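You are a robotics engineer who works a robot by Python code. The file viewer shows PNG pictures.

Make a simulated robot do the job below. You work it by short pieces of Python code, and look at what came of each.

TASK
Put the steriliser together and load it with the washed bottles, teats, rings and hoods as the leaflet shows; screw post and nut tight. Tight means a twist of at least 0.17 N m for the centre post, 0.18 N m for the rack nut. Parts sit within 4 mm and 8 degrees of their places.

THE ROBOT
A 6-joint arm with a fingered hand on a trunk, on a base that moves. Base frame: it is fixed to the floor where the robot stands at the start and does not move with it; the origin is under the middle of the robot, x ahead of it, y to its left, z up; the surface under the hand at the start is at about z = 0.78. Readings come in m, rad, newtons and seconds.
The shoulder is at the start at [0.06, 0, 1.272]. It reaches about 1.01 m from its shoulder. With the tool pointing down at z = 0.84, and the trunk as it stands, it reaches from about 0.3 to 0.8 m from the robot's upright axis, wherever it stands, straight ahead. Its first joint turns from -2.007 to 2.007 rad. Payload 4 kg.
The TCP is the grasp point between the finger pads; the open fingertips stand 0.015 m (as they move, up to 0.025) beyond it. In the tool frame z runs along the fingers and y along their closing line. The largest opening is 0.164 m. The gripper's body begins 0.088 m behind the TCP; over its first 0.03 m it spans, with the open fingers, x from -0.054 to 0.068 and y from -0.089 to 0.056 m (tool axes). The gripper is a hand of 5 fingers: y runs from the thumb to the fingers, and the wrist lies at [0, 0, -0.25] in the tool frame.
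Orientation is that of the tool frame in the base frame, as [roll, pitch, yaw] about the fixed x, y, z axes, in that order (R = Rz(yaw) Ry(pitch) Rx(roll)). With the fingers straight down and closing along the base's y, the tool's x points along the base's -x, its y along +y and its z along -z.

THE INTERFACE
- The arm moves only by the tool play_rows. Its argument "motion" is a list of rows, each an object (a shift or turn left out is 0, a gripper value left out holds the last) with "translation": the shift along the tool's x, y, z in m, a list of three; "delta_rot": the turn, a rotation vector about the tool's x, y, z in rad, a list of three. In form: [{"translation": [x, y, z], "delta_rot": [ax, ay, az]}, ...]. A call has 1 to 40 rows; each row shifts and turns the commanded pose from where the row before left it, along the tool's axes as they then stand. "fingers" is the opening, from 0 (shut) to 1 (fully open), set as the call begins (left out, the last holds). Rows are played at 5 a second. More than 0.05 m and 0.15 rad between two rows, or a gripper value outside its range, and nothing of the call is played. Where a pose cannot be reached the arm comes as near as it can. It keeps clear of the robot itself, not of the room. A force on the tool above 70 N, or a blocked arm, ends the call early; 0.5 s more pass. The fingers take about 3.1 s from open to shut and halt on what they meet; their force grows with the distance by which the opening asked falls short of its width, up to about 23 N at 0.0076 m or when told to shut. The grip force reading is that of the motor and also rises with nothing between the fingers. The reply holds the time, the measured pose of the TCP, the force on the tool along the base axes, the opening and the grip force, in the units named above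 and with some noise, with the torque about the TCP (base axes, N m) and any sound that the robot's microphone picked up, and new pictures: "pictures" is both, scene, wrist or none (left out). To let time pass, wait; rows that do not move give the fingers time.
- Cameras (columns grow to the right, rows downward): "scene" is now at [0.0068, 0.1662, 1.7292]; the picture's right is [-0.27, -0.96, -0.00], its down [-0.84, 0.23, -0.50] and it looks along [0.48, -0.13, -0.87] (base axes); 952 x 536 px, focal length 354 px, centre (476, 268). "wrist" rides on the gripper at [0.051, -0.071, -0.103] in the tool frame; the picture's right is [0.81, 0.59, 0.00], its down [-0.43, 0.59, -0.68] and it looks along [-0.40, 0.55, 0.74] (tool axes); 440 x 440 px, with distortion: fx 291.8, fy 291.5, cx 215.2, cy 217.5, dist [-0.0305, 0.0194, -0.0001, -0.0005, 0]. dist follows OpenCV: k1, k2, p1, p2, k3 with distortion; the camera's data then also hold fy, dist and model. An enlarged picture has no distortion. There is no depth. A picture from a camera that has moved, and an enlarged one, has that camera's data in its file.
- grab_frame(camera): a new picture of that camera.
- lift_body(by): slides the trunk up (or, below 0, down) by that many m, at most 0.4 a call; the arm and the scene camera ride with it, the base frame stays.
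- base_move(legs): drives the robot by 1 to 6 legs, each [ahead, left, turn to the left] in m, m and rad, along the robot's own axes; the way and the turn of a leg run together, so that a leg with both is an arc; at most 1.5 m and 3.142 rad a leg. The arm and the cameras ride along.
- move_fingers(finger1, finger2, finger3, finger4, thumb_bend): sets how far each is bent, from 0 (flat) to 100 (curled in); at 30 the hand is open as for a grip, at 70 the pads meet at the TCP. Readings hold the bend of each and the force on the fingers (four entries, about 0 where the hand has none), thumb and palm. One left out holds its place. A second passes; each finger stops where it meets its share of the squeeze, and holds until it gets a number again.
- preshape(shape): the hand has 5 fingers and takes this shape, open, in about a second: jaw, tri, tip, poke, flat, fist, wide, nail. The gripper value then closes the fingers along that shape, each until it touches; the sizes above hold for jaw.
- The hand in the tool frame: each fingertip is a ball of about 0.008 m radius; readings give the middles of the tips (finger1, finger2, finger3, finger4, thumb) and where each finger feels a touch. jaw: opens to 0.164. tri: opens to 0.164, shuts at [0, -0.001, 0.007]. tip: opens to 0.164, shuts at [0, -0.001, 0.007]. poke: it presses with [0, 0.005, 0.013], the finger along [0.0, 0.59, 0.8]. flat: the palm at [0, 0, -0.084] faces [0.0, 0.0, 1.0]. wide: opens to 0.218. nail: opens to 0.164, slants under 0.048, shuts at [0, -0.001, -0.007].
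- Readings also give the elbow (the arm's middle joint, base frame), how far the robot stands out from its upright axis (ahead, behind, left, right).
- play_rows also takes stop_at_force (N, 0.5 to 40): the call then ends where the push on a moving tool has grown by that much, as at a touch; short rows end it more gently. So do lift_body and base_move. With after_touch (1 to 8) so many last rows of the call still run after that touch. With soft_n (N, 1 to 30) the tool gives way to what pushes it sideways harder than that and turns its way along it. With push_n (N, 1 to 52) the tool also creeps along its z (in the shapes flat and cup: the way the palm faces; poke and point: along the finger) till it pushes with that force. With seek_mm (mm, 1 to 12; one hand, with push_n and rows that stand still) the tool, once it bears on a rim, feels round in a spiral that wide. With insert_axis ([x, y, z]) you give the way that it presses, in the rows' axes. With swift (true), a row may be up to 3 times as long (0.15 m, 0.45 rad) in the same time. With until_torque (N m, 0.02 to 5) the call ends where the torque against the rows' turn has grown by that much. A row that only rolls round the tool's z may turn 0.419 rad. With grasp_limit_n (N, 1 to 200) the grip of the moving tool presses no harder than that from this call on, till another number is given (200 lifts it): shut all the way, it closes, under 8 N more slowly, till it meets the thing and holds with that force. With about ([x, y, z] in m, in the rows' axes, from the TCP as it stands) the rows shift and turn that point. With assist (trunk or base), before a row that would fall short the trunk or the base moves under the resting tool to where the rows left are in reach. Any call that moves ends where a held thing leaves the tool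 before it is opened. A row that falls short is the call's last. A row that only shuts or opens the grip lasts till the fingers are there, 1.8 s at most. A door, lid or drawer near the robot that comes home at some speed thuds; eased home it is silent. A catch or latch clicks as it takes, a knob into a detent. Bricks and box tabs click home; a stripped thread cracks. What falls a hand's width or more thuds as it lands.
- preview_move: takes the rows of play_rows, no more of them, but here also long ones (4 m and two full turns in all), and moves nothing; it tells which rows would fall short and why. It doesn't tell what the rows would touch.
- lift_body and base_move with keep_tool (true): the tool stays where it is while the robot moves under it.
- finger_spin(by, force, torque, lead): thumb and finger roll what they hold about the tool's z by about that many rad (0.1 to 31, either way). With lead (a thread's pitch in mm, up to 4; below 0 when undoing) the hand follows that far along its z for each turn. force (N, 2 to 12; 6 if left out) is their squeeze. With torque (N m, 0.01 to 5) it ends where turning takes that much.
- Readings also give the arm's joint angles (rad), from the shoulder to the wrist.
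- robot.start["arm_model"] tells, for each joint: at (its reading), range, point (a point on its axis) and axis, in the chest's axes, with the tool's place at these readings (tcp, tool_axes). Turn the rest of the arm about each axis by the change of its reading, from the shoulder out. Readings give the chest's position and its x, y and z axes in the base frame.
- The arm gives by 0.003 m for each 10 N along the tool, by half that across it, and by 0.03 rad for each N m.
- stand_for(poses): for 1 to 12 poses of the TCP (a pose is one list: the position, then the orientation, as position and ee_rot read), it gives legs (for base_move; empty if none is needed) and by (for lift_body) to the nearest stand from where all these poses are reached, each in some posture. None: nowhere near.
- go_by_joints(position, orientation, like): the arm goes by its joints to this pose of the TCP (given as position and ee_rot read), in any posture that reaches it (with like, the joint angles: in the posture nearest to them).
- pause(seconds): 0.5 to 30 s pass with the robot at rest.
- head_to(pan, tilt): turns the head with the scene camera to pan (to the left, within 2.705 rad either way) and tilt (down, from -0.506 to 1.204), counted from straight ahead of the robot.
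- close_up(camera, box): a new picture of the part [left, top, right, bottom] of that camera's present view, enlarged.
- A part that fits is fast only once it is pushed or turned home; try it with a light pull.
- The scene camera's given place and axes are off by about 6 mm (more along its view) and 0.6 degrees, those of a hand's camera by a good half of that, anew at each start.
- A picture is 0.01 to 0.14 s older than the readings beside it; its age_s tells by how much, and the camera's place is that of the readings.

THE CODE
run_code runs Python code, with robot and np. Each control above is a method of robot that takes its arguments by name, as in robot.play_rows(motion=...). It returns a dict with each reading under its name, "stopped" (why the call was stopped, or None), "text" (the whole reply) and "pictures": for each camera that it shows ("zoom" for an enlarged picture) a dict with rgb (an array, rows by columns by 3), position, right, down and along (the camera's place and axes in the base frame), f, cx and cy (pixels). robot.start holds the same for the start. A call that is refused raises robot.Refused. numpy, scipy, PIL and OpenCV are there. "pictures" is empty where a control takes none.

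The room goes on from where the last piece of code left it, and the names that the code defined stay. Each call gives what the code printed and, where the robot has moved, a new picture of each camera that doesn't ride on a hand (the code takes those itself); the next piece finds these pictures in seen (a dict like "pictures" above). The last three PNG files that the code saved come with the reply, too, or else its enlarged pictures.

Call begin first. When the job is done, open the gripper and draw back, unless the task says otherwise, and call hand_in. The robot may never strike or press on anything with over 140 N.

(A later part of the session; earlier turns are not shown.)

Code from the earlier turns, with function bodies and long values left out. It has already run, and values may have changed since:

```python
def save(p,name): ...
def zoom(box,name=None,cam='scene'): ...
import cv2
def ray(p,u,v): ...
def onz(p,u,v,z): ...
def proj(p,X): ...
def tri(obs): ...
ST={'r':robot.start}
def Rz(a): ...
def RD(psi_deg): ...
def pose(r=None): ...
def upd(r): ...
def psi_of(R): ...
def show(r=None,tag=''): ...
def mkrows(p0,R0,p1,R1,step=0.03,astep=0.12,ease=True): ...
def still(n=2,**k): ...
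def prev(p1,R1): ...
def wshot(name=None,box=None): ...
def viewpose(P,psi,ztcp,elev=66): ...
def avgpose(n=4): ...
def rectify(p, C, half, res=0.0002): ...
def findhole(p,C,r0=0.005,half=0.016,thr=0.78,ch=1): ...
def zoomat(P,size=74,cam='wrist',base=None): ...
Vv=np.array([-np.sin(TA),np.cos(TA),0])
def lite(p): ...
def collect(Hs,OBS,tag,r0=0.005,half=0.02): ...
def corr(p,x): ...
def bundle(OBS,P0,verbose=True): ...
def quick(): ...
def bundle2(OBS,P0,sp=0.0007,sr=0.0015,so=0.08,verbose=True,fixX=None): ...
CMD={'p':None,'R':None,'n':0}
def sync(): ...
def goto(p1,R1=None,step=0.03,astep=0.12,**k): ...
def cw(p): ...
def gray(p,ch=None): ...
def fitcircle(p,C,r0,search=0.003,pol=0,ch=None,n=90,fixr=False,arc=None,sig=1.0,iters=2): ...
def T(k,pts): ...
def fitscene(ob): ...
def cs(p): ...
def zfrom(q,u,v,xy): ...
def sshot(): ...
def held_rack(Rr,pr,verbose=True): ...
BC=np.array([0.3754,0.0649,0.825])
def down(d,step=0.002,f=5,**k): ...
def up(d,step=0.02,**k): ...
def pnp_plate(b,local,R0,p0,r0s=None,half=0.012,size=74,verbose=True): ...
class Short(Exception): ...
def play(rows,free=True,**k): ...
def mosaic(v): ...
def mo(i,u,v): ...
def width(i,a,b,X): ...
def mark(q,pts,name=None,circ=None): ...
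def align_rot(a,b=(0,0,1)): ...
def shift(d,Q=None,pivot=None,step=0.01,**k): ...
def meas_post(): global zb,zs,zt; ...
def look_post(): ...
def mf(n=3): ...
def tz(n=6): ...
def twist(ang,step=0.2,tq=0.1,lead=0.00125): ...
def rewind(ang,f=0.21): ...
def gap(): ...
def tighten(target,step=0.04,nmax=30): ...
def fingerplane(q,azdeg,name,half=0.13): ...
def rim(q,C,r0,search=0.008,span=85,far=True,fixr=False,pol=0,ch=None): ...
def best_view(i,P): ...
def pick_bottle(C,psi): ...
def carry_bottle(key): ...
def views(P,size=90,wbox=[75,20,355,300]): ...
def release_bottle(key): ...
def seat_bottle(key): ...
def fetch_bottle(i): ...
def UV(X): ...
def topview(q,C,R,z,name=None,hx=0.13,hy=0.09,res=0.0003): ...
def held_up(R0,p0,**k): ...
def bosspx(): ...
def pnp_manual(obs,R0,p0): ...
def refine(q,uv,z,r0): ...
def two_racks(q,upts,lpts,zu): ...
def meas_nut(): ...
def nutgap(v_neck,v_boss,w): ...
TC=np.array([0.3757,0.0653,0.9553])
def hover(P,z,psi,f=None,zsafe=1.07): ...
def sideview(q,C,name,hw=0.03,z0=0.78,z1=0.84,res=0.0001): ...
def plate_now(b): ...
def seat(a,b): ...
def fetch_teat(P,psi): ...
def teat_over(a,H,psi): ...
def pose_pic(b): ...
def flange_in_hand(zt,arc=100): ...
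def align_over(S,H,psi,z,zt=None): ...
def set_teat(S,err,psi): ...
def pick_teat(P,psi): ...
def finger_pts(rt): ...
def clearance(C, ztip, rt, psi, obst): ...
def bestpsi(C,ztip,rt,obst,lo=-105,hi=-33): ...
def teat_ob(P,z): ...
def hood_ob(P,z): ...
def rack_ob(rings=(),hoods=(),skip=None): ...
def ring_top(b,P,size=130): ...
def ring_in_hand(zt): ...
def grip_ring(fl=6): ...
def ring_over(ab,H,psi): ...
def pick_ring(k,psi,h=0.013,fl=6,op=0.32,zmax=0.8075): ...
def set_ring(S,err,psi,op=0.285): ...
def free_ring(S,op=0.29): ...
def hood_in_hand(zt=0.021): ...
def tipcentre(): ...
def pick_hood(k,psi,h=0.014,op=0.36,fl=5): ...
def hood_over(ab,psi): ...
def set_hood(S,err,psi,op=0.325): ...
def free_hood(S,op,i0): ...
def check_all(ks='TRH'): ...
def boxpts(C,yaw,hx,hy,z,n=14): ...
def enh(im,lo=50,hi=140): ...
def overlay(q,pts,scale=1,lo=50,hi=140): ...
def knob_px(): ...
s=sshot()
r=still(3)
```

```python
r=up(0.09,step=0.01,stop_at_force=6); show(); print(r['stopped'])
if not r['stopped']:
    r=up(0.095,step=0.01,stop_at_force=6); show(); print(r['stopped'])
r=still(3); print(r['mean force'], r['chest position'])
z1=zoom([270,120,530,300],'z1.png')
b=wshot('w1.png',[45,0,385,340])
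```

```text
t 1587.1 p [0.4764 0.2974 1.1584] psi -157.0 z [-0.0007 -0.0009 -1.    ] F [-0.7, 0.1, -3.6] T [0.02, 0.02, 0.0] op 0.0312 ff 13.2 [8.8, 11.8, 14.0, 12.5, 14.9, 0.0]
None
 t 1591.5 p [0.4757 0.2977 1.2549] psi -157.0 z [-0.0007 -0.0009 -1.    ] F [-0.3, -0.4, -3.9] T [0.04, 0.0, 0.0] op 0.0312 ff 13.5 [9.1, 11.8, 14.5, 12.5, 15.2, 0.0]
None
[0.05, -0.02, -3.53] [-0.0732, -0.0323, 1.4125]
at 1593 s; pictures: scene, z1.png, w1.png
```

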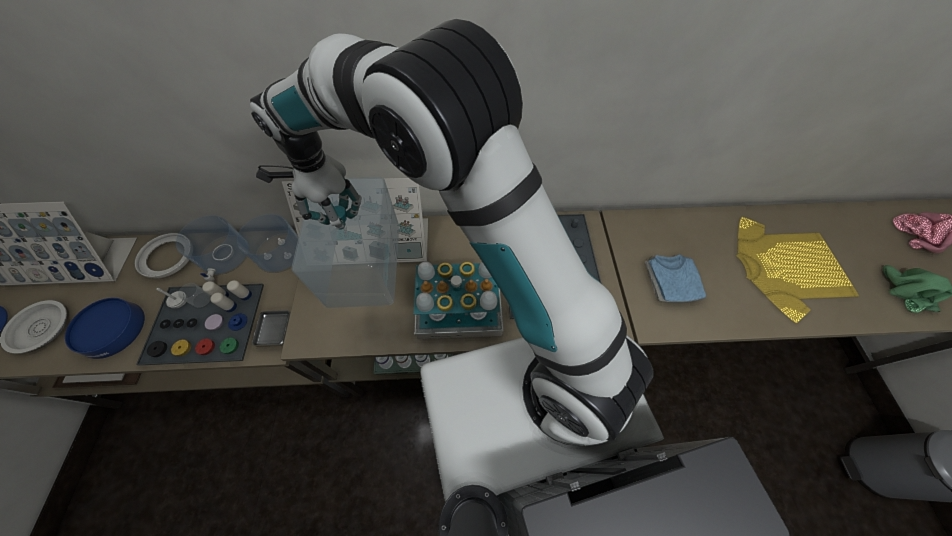

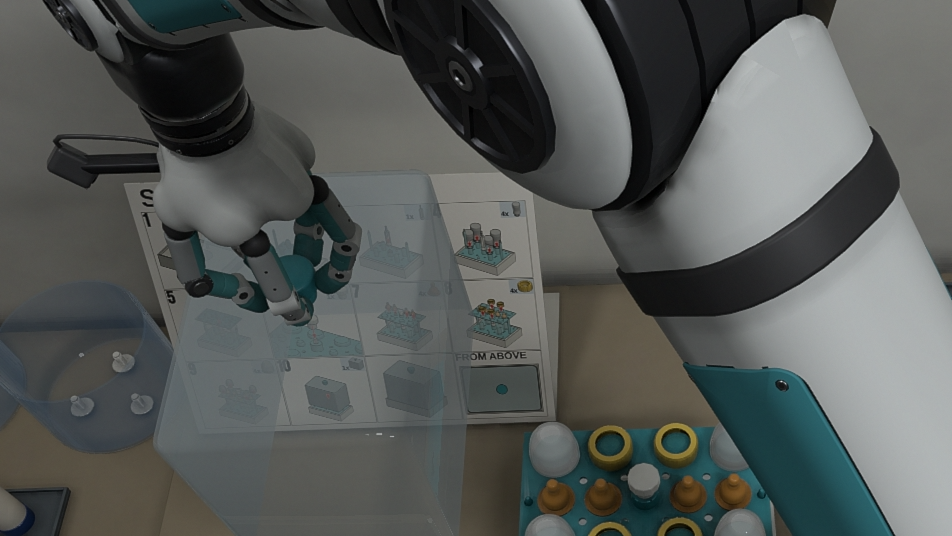

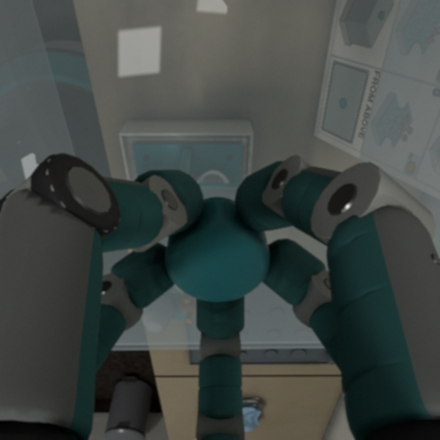

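```python
bL2=b
r=goto([0.455,0.27,1.256],-67.3,step=0.01,astep=0.05); show()
r=still(4); print(r['mean force'], r['chest position'])
z1=zoom([270,170,510,330],'z1.png')
b=wshot('w1.png',[45,0,385,340]); w=wshot('w0.png')
```

```text
t 1600.0 p [0.4532 0.2701 1.256 ] psi -67.3 z [-0.0011 -0.0015 -1.    ] F [0.1, -0.4, -4.0] T [0.03, 0.0, 0.01] op 0.0307 ff 12.6 [8.8, 11.5, 13.9, 12.3, 14.8, 0.1]
[-0.1, 0.02, -3.41] [-0.0733, -0.0325, 1.4125]
at 1601 s; pictures: scene, z1.png, w1.png, w0.png
```

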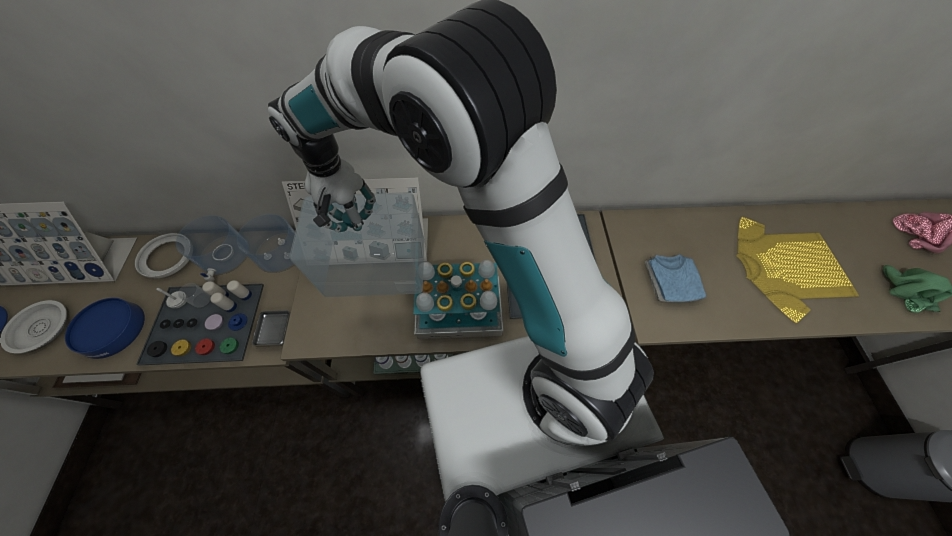

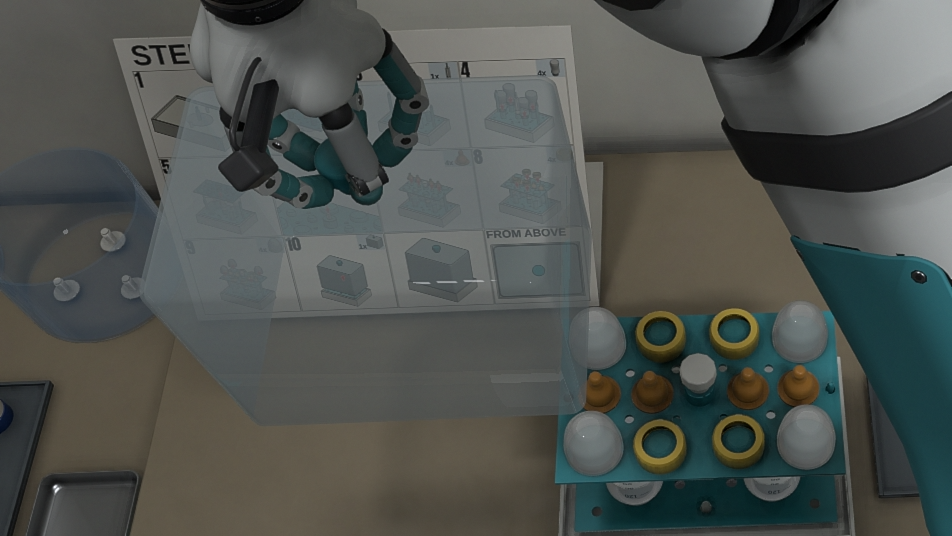

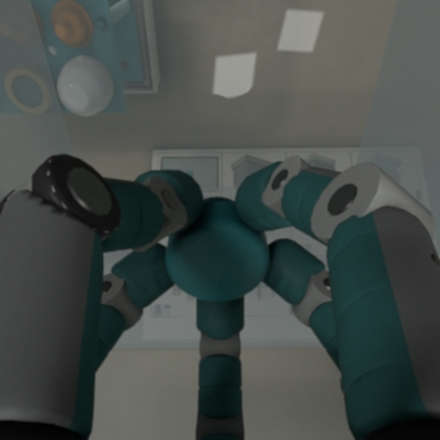

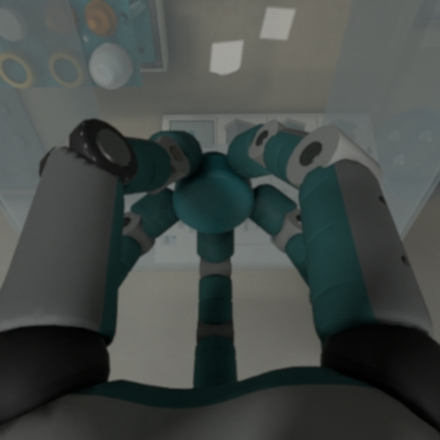

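```python
p,R=pose(); p=CMD['p'].copy()
zA=zoom([280,180,440,305]); 
def lidpts(p,R,yaw=None):
    c=p+R@np.array([-0.001,0.0005,0])
    yaw=psi_of(R)+144.2 if yaw is None else yaw
    return np.vstack([boxpts(c,yaw,0.128,0.088,p[2]-0.216),boxpts(c,yaw,0.126,0.086,p[2]-0.026)])
pts=lidpts(CMD['p'],CMD['R'])
from PIL import Image
Image.fromarray(overlay(cs(zA),pts,1,60,150)).save('o1.png')
w=wshot(); 
Image.fromarray(overlay(cw(w),pts,2,60,150)).save('o2.png')
print(zA['rgb'].shape)
```

```text
(536, 952, 3)
at 1601 s; pictures: o1.png, o2.png
```

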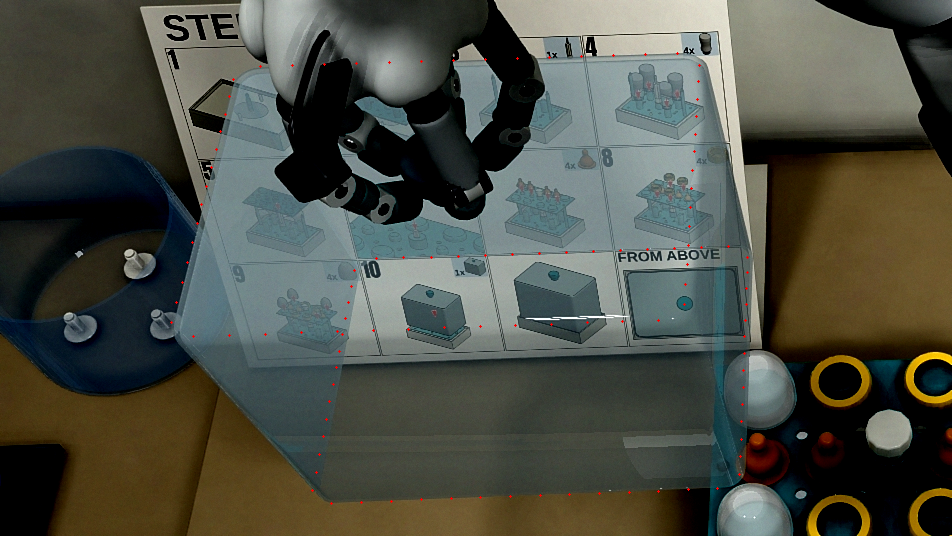

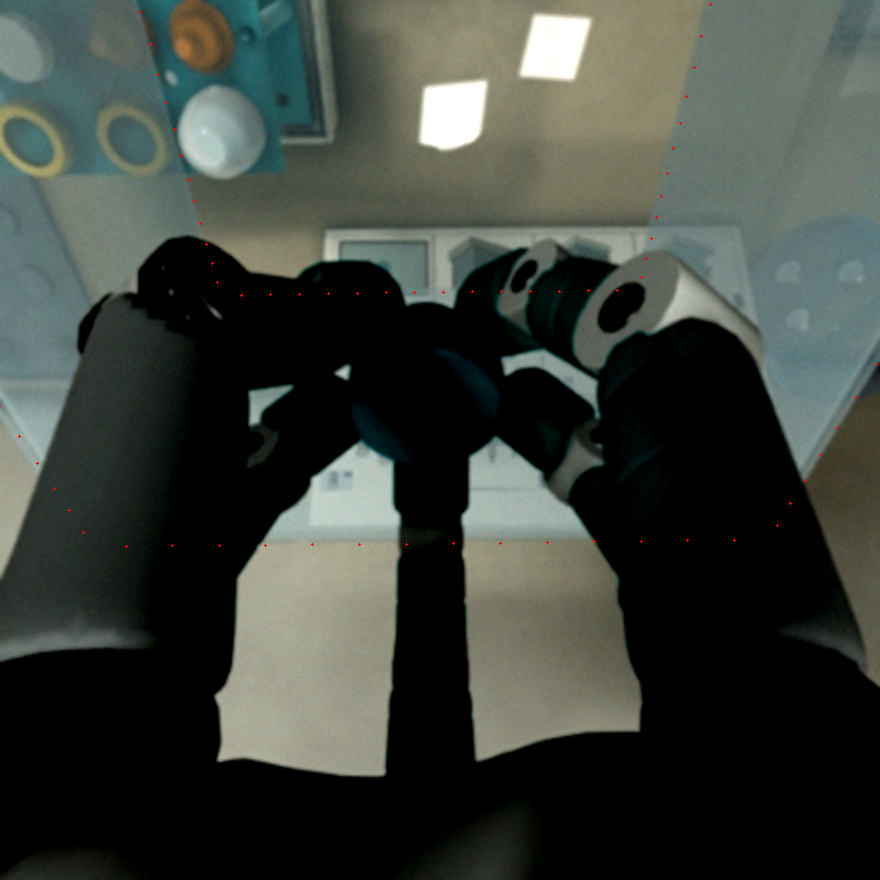

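```python
print(BC, TC)
Rl=RD(-67.35); tgt=np.r_[BC[:2],1.256]-Rl@np.array([-0.001,0.0005,0])
r=goto(tgt,Rl,step=0.01,astep=0.05); show()
r=still(4); print(r['mean force'], r['chest position'], r['joint angles'])
w=wshot('w0.png')
pts=np.vstack([lidpts(CMD['p'],CMD['R']),boxpts(TC,76.4,0.12,0.078,0.9553)])
Image.fromarray(overlay(cw(w),pts,2,40,150)).save('o2.png')
zA=zoom([370,190,580,350]); Image.fromarray(overlay(cs(zA),pts,1,20,150)).save('o1.png')
```

```text
[0.3754 0.0649 0.825 ] [0.3757 0.0653 0.9553]
 t 1606.5 p [0.3751 0.0679 1.2554] psi -67.4 z [ 0.0002 -0.0021 -1.    ] F [0.2, -0.2, -3.5] T [0.03, 0.0, 0.02] op 0.0307 ff 12.7 [8.7, 11.7, 13.9, 12.3, 15.9, 0.1]
[0.09, -0.03, -3.48] [-0.0741, -0.0336, 1.4123] [-0.25, 0.127, 0.0, 2.206, -0.002, 0.806, -0.143]
at 1608 s; pictures: scene, w0.png, o2.png, o1.png
```

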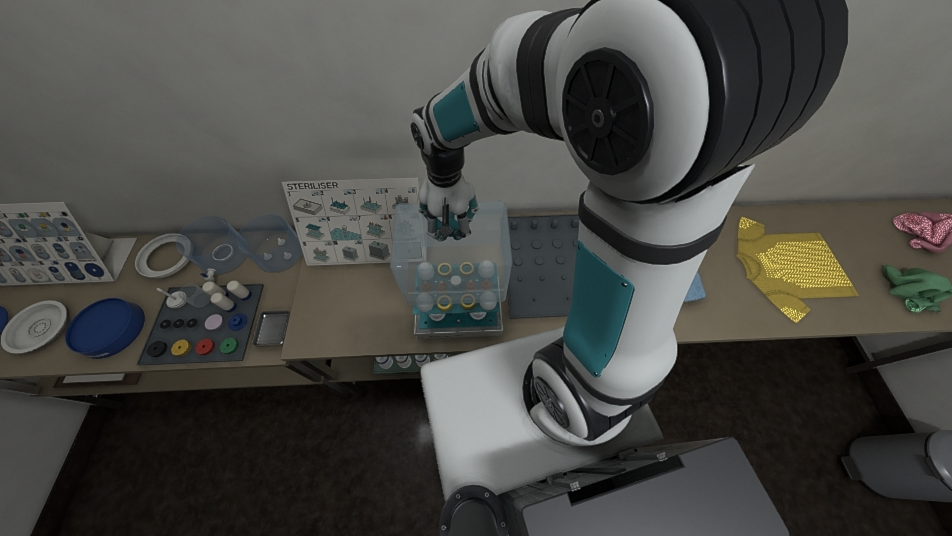

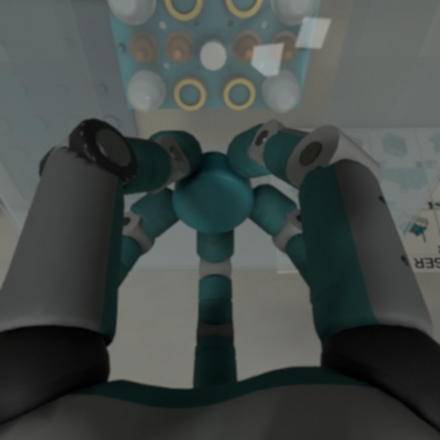

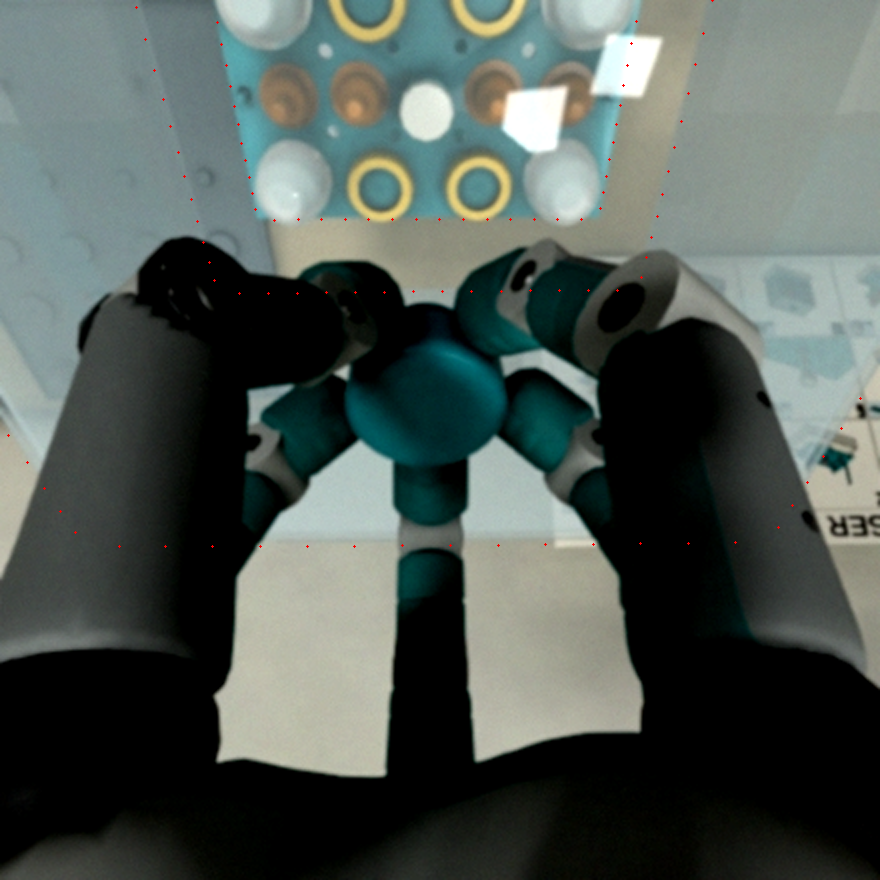

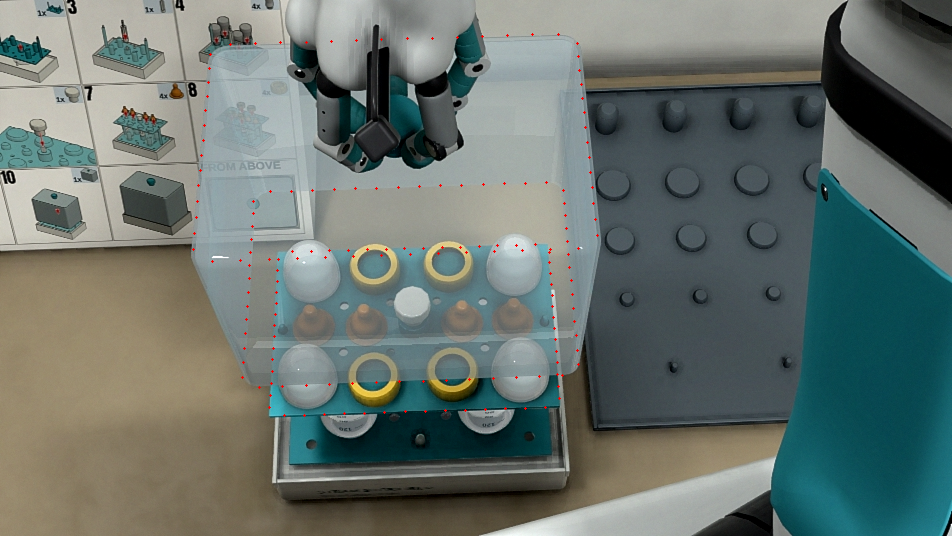

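```python
def lidlook(box=[380,215,540,340]):
    w=wshot()
    pts=np.vstack([lidpts(CMD['p'],CMD['R'])[:56],boxpts(TC,76.4,0.12,0.078,0.9553)])
    zw=wshot(None,[45,0,385,340])
    Image.fromarray(cv2.resize(enh(zw['rgb'],40,150),None,fx=2,fy=2,interpolation=cv2.INTER_CUBIC)).save('o2.png')
    zA=zoom(box); Image.fromarray(enh(zA['rgb'],20,150)).save('o0.png'); Image.fromarray(overlay(cs(zA),pts,1,20,150)).save('o1.png')
    return zA,zw
r=down(0.066,step=0.003,f=2.5); show(); print(r['stopped'])
r=still(4); print(r['mean force'],CMD['p'])
zA,zw=lidlook()
```

```text
t 1612.8 p [0.3756 0.0672 1.1907] psi -67.4 z [-0.0005  0.0052 -1.    ] F [0.7, 0.2, -3.4] T [-0.02, -0.03, -0.01] op 0.0307 ff 13.2 [8.6, 11.8, 13.9, 12.3, 15.8, 0.1]
None
[0.05, 0.02, -3.71] [0.3746 0.0656 1.19  ]
at 1614 s; pictures: scene, o2.png, o0.png, o1.png
```

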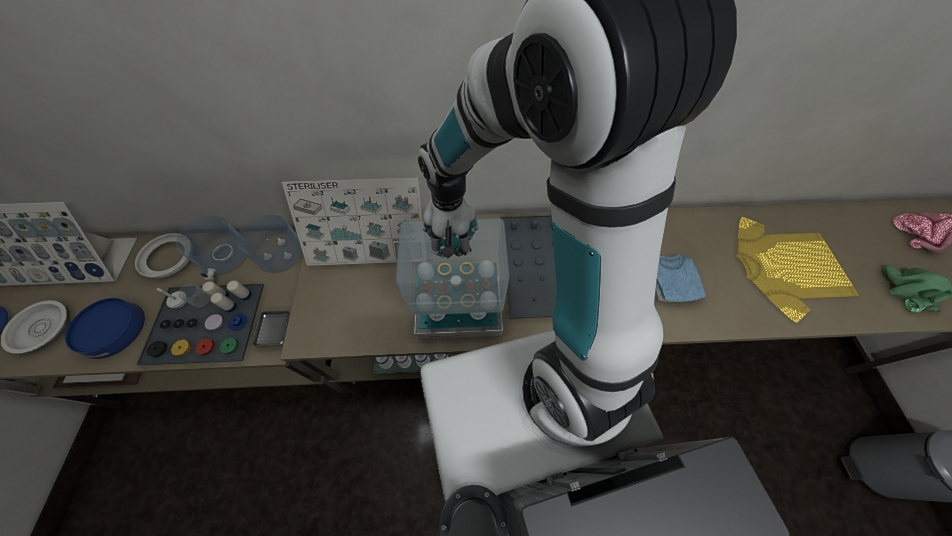

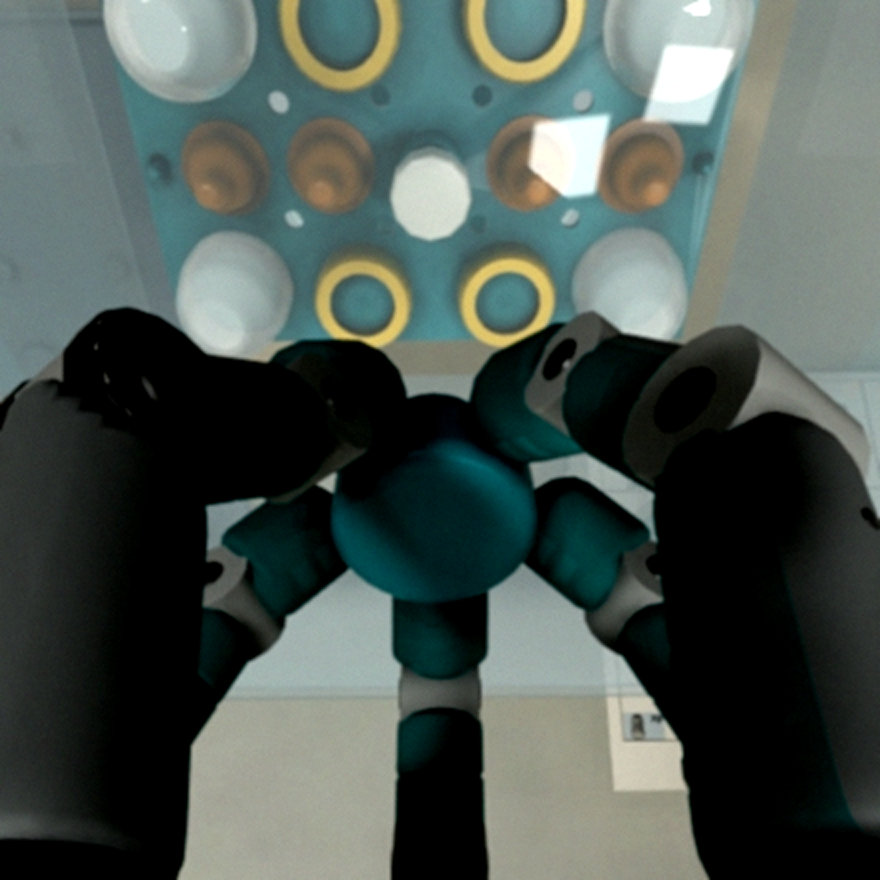

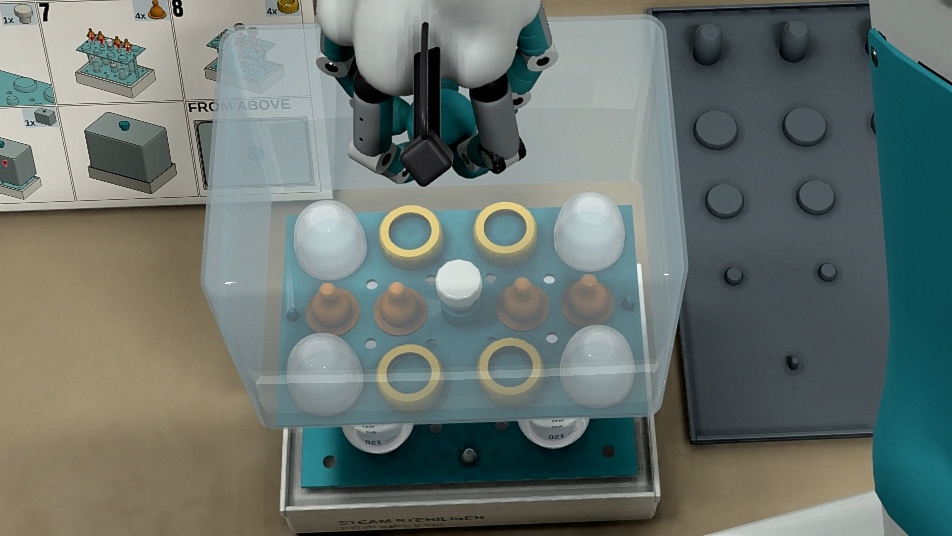

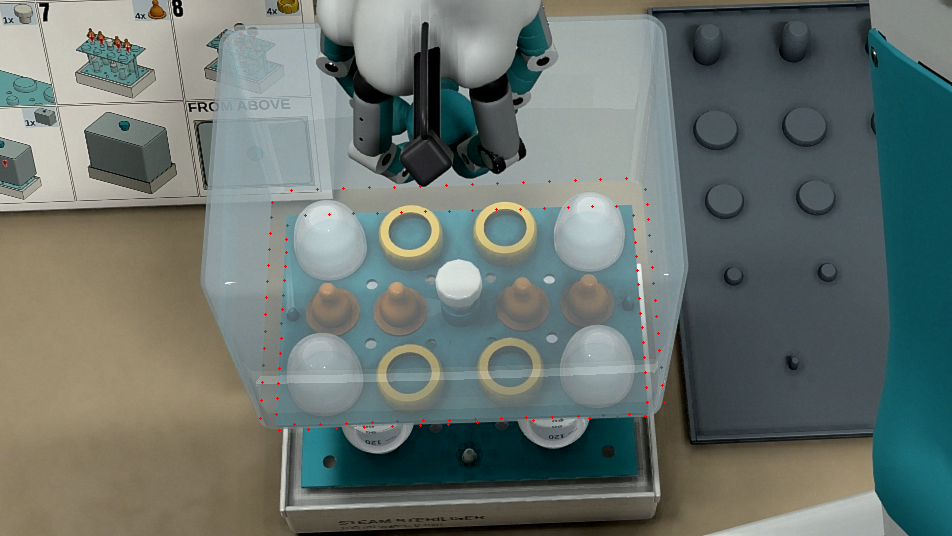

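```python
r=shift(-0.001*np.r_[Vv[:2],0],free=False)
r=down(0.016,step=0.002,f=2.5); show(); print(r['stopped'])
r=still(4); print(r['mean force'],CMD['p'])
zA,zw=lidlook([400,240,520,330])
```

```text
t 1616.8 p [0.3741 0.0652 1.1745] psi -67.2 z [ 0.0003  0.0034 -1.    ] F [0.1, 0.8, -4.0] T [0.01, 0.02, -0.02] op 0.0307 ff 13.1 [8.6, 11.5, 14.2, 12.4, 15.7, 0.1]
None
[0.16, -0.14, -3.62] [0.3743 0.0647 1.174 ]
at 1618 s; pictures: scene, o2.png, o0.png, o1.png
```

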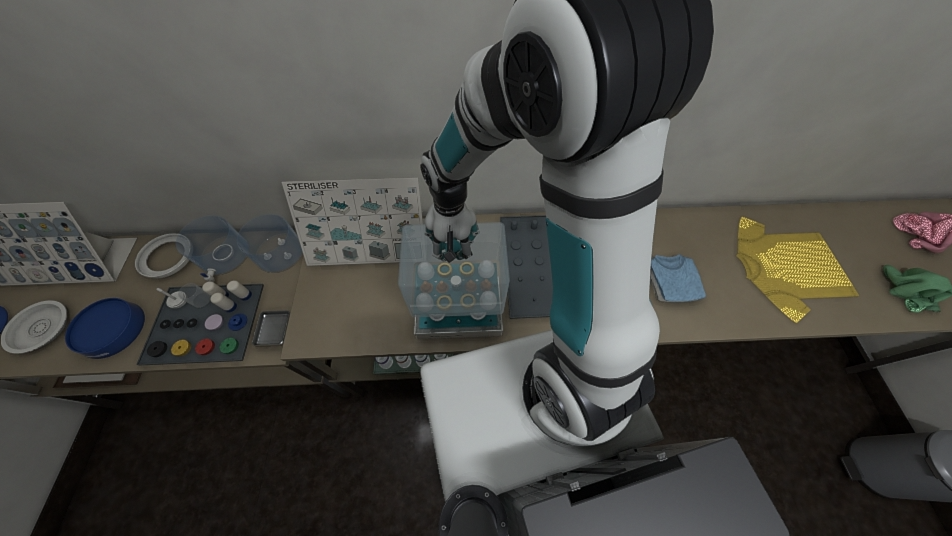

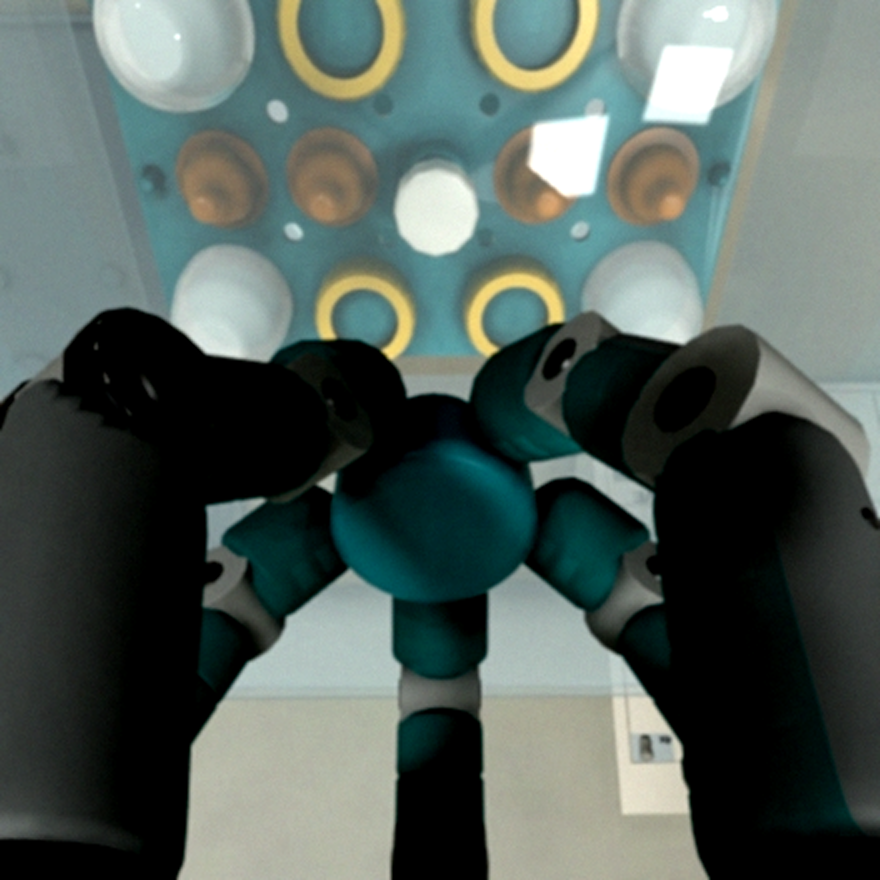

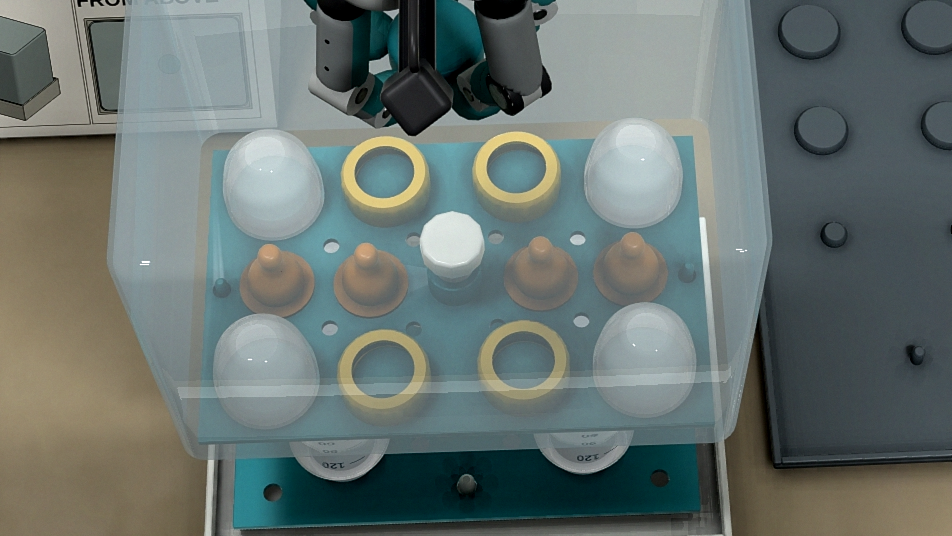

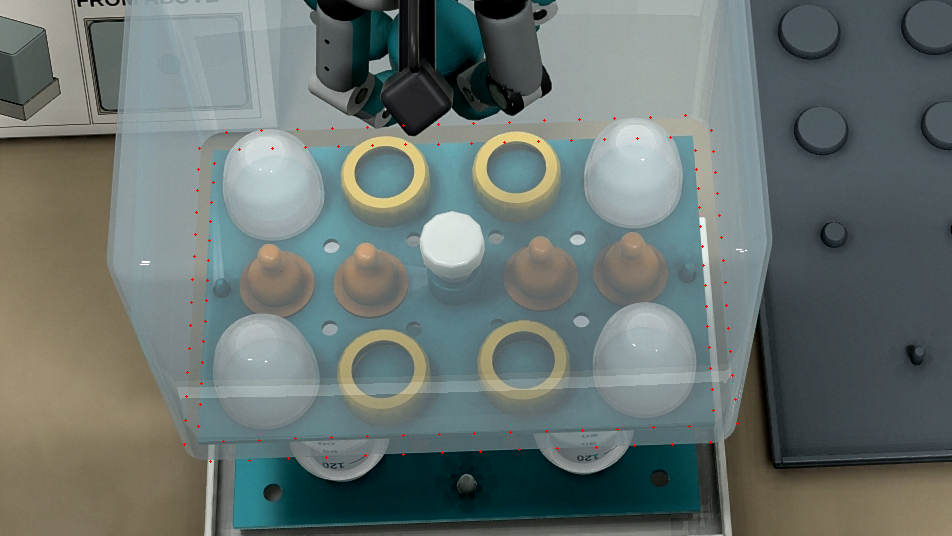

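```python
r=down(0.02,step=0.002,f=2.5); show(); print(r['stopped'])
if not r['stopped']:
    r=down(0.098,step=0.004,f=2.5); show(); print(r['stopped'])
r=still(4); print(r['mean force'],CMD['p'])
zA=zoom([400,260,520,345]); Image.fromarray(enh(zA['rgb'],20,150)).save('o0.png')
pts=np.vstack([lidpts(CMD['p'],CMD['R'])[:56],boxpts(BC,76.85,0.131,0.090,0.834)])
Image.fromarray(overlay(cs(zA),pts,1,20,150)).save('o1.png')
zw=wshot(None,[45,0,385,340]); Image.fromarray(cv2.resize(enh(zw['rgb'],40,150),None,fx=2,fy=2,interpolation=cv2.INTER_CUBIC)).save('o2.png')
```

```text
t 1620.7 p [0.374  0.0647 1.1528] psi -67.4 z [-0.0025  0.0044 -1.    ] F [-0.2, 0.3, -2.9] T [0.05, -0.01, -0.02] op 0.0307 ff 12.9 [8.7, 11.9, 13.8, 12.3, 15.5, 0.1]
None
 t 1626.0 p [0.376  0.0643 1.0552] psi -67.3 z [-0.0001  0.0043 -1.    ] F [-0.2, 0.1, -3.7] T [0.03, 0.04, 0.01] op 0.0307 ff 13.1 [8.5, 11.8, 13.7, 12.4, 15.6, 0.0]
None
[0.02, 0.02, -3.3] [0.3743 0.0647 1.056 ]
at 1627 s; pictures: scene, o0.png, o1.png, o2.png
```

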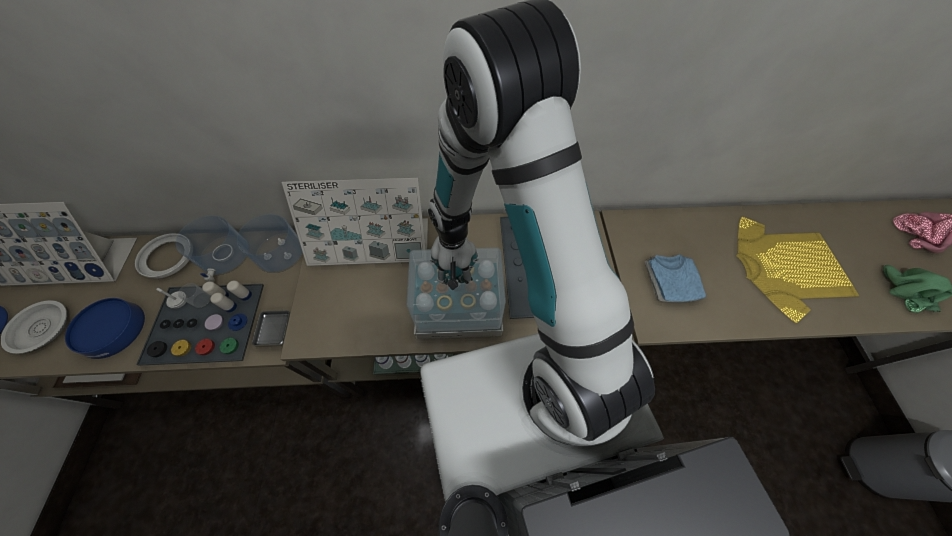

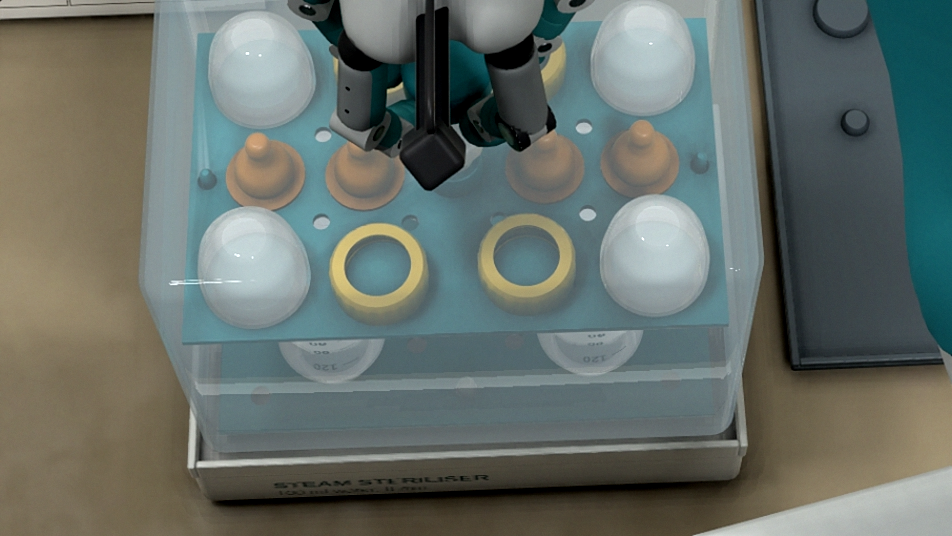

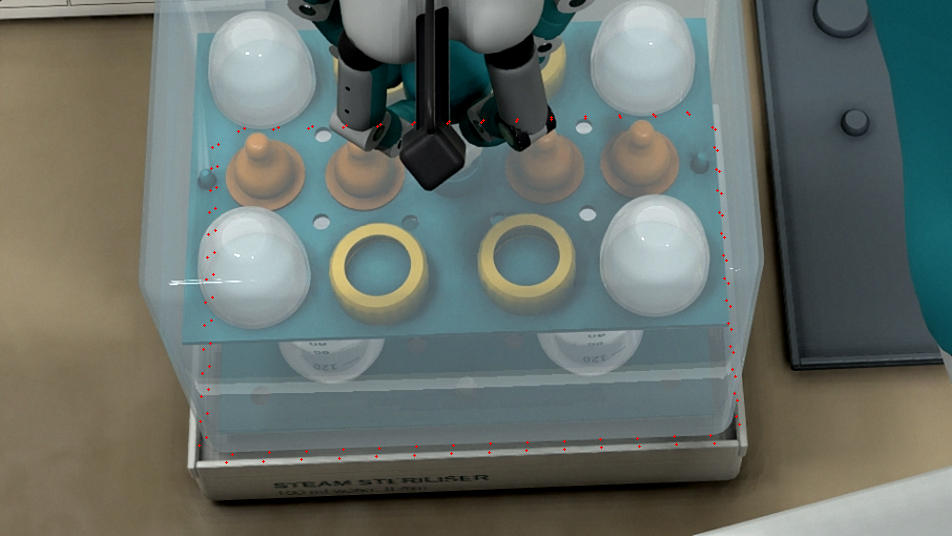

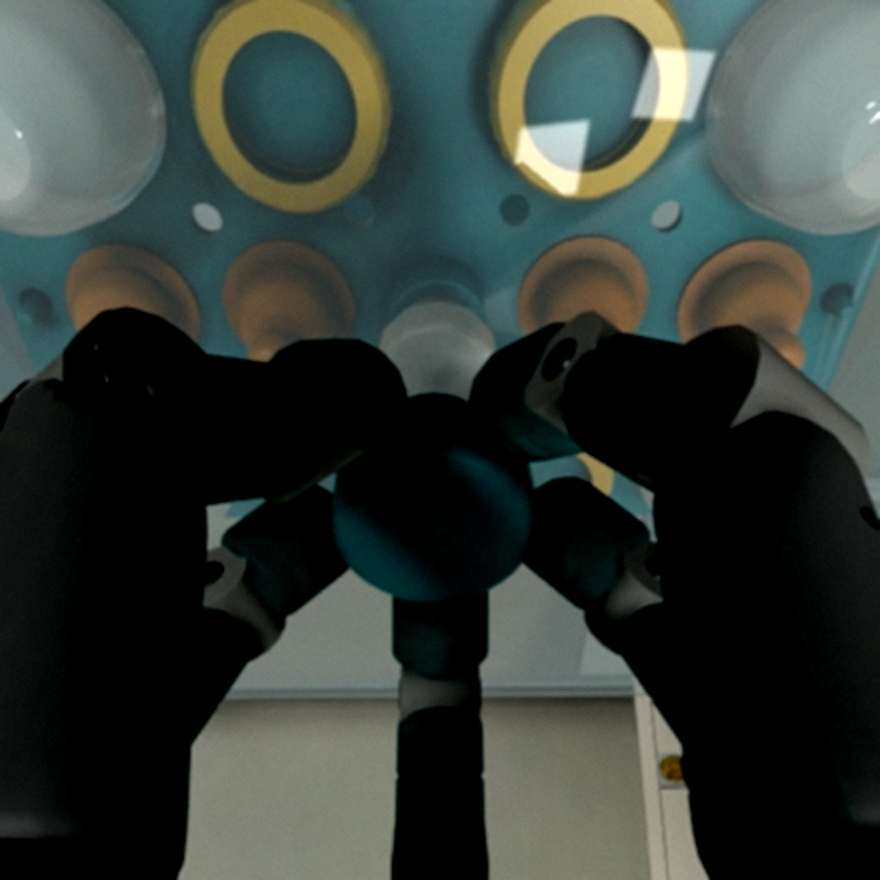

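```python
r=down(0.022,step=0.001,f=4); show(); print(r['stopped'])
r=still(4); print(r['mean force'],r['wrist_torque'],CMD['p'],tz() if False else '')
zA=zoom([400,280,520,345]); Image.fromarray(enh(zA['rgb'],20,150)).save('o0.png')
zw=wshot(None,[45,0,385,340]); Image.fromarray(cv2.resize(enh(zw['rgb'],40,150),None,fx=2,fy=2,interpolation=cv2.INTER_CUBIC)).save('o2.png')
```

```text
STOPPED: stopped in row 13: the force on the tool changed by as much as was asked; the commanded pose now lies on the row's line, as far along as the tool got
 t 1630.3 p [0.3741 0.0658 1.0446] psi -67.5 z [-0.0025  0.0044 -1.    ] F [0.4, -1.2, -2.3] T [0.04, -0.02, 0.01] op 0.0309 ff 12.3 [9.6, 11.0, 13.8, 12.5, 15.3, 0.1]
stopped in row 13: the force on the tool changed by as much as was asked; the commanded pose now lies on the row's line, as far along as the tool got
[0.12, -0.19, -2.96] [0.03, -0.03, 0.02] [0.3741 0.0658 1.0446]
at 1632 s; pictures: scene, o0.png, o2.png
```

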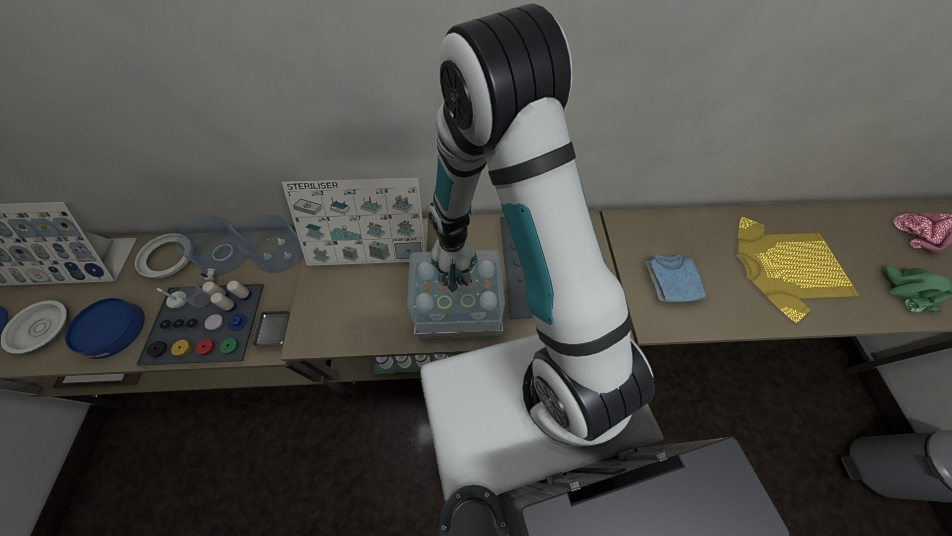

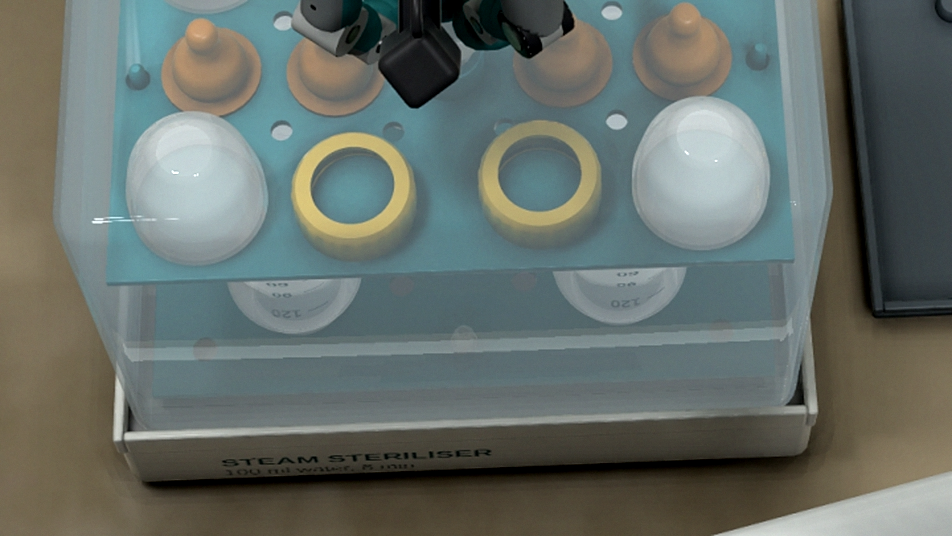

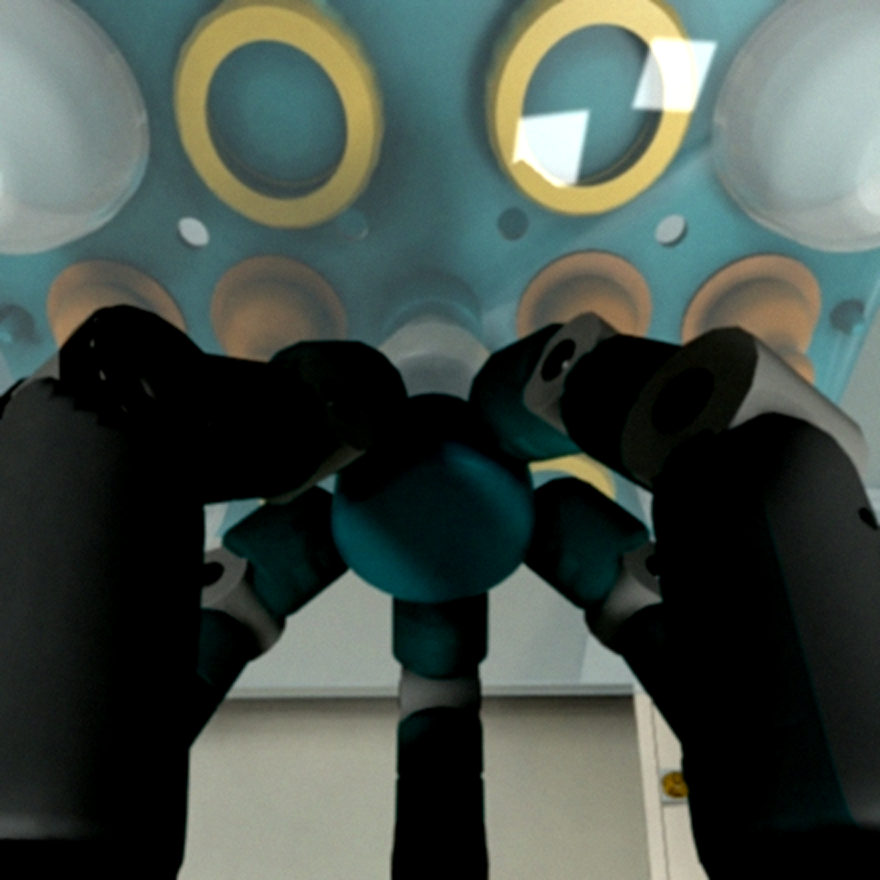

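```python
for i in range(7):
    R=CMD['R']
    r=play([{'translation':(R.T@np.array([0,0,-0.0006])).tolist()}]+[{'translation':[0,0,0]}]*4,free=False)
    print(round(CMD['p'][2],4), r['position'], r['mean force'], r['wrist_torque'], r['finger forces'])
    if r['mean force'][2]>3: break
zA=zoom([400,280,520,345]); Image.fromarray(enh(zA['rgb'],20,150)).save('o0.png')
```

```text
1.044 [0.3741, 0.0659, 1.0445] [-0.01, 0.09, -3.32] [0.01, -0.03, 0.02] [9.8, 11.6, 14.1, 12.8, 15.1, 0.0]
1.0434 [0.3739, 0.0655, 1.0445] [0.48, 0.83, -0.5] [0.04, -0.04, -0.01] [10.1, 12.0, 14.5, 12.7, 15.1, 0.0]
1.0428 [0.374, 0.0655, 1.0443] [-1.41, 0.17, 2.38] [0.0, 0.01, 0.0] [10.5, 12.0, 14.6, 13.2, 16.5, 0.0]
1.0422 [0.374, 0.0655, 1.0443] [-1.3, 0.27, 2.51] [0.04, 0.03, 0.01] [10.4, 11.9, 14.7, 13.2, 16.5, 0.1]
1.0416 [0.3739, 0.0654, 1.0442] [-0.04, 1.45, 5.37] [0.03, 0.01, 0.01] [10.8, 12.4, 15.1, 13.1, 16.3, 0.0]
at 1639 s; pictures: scene, o0.png
```

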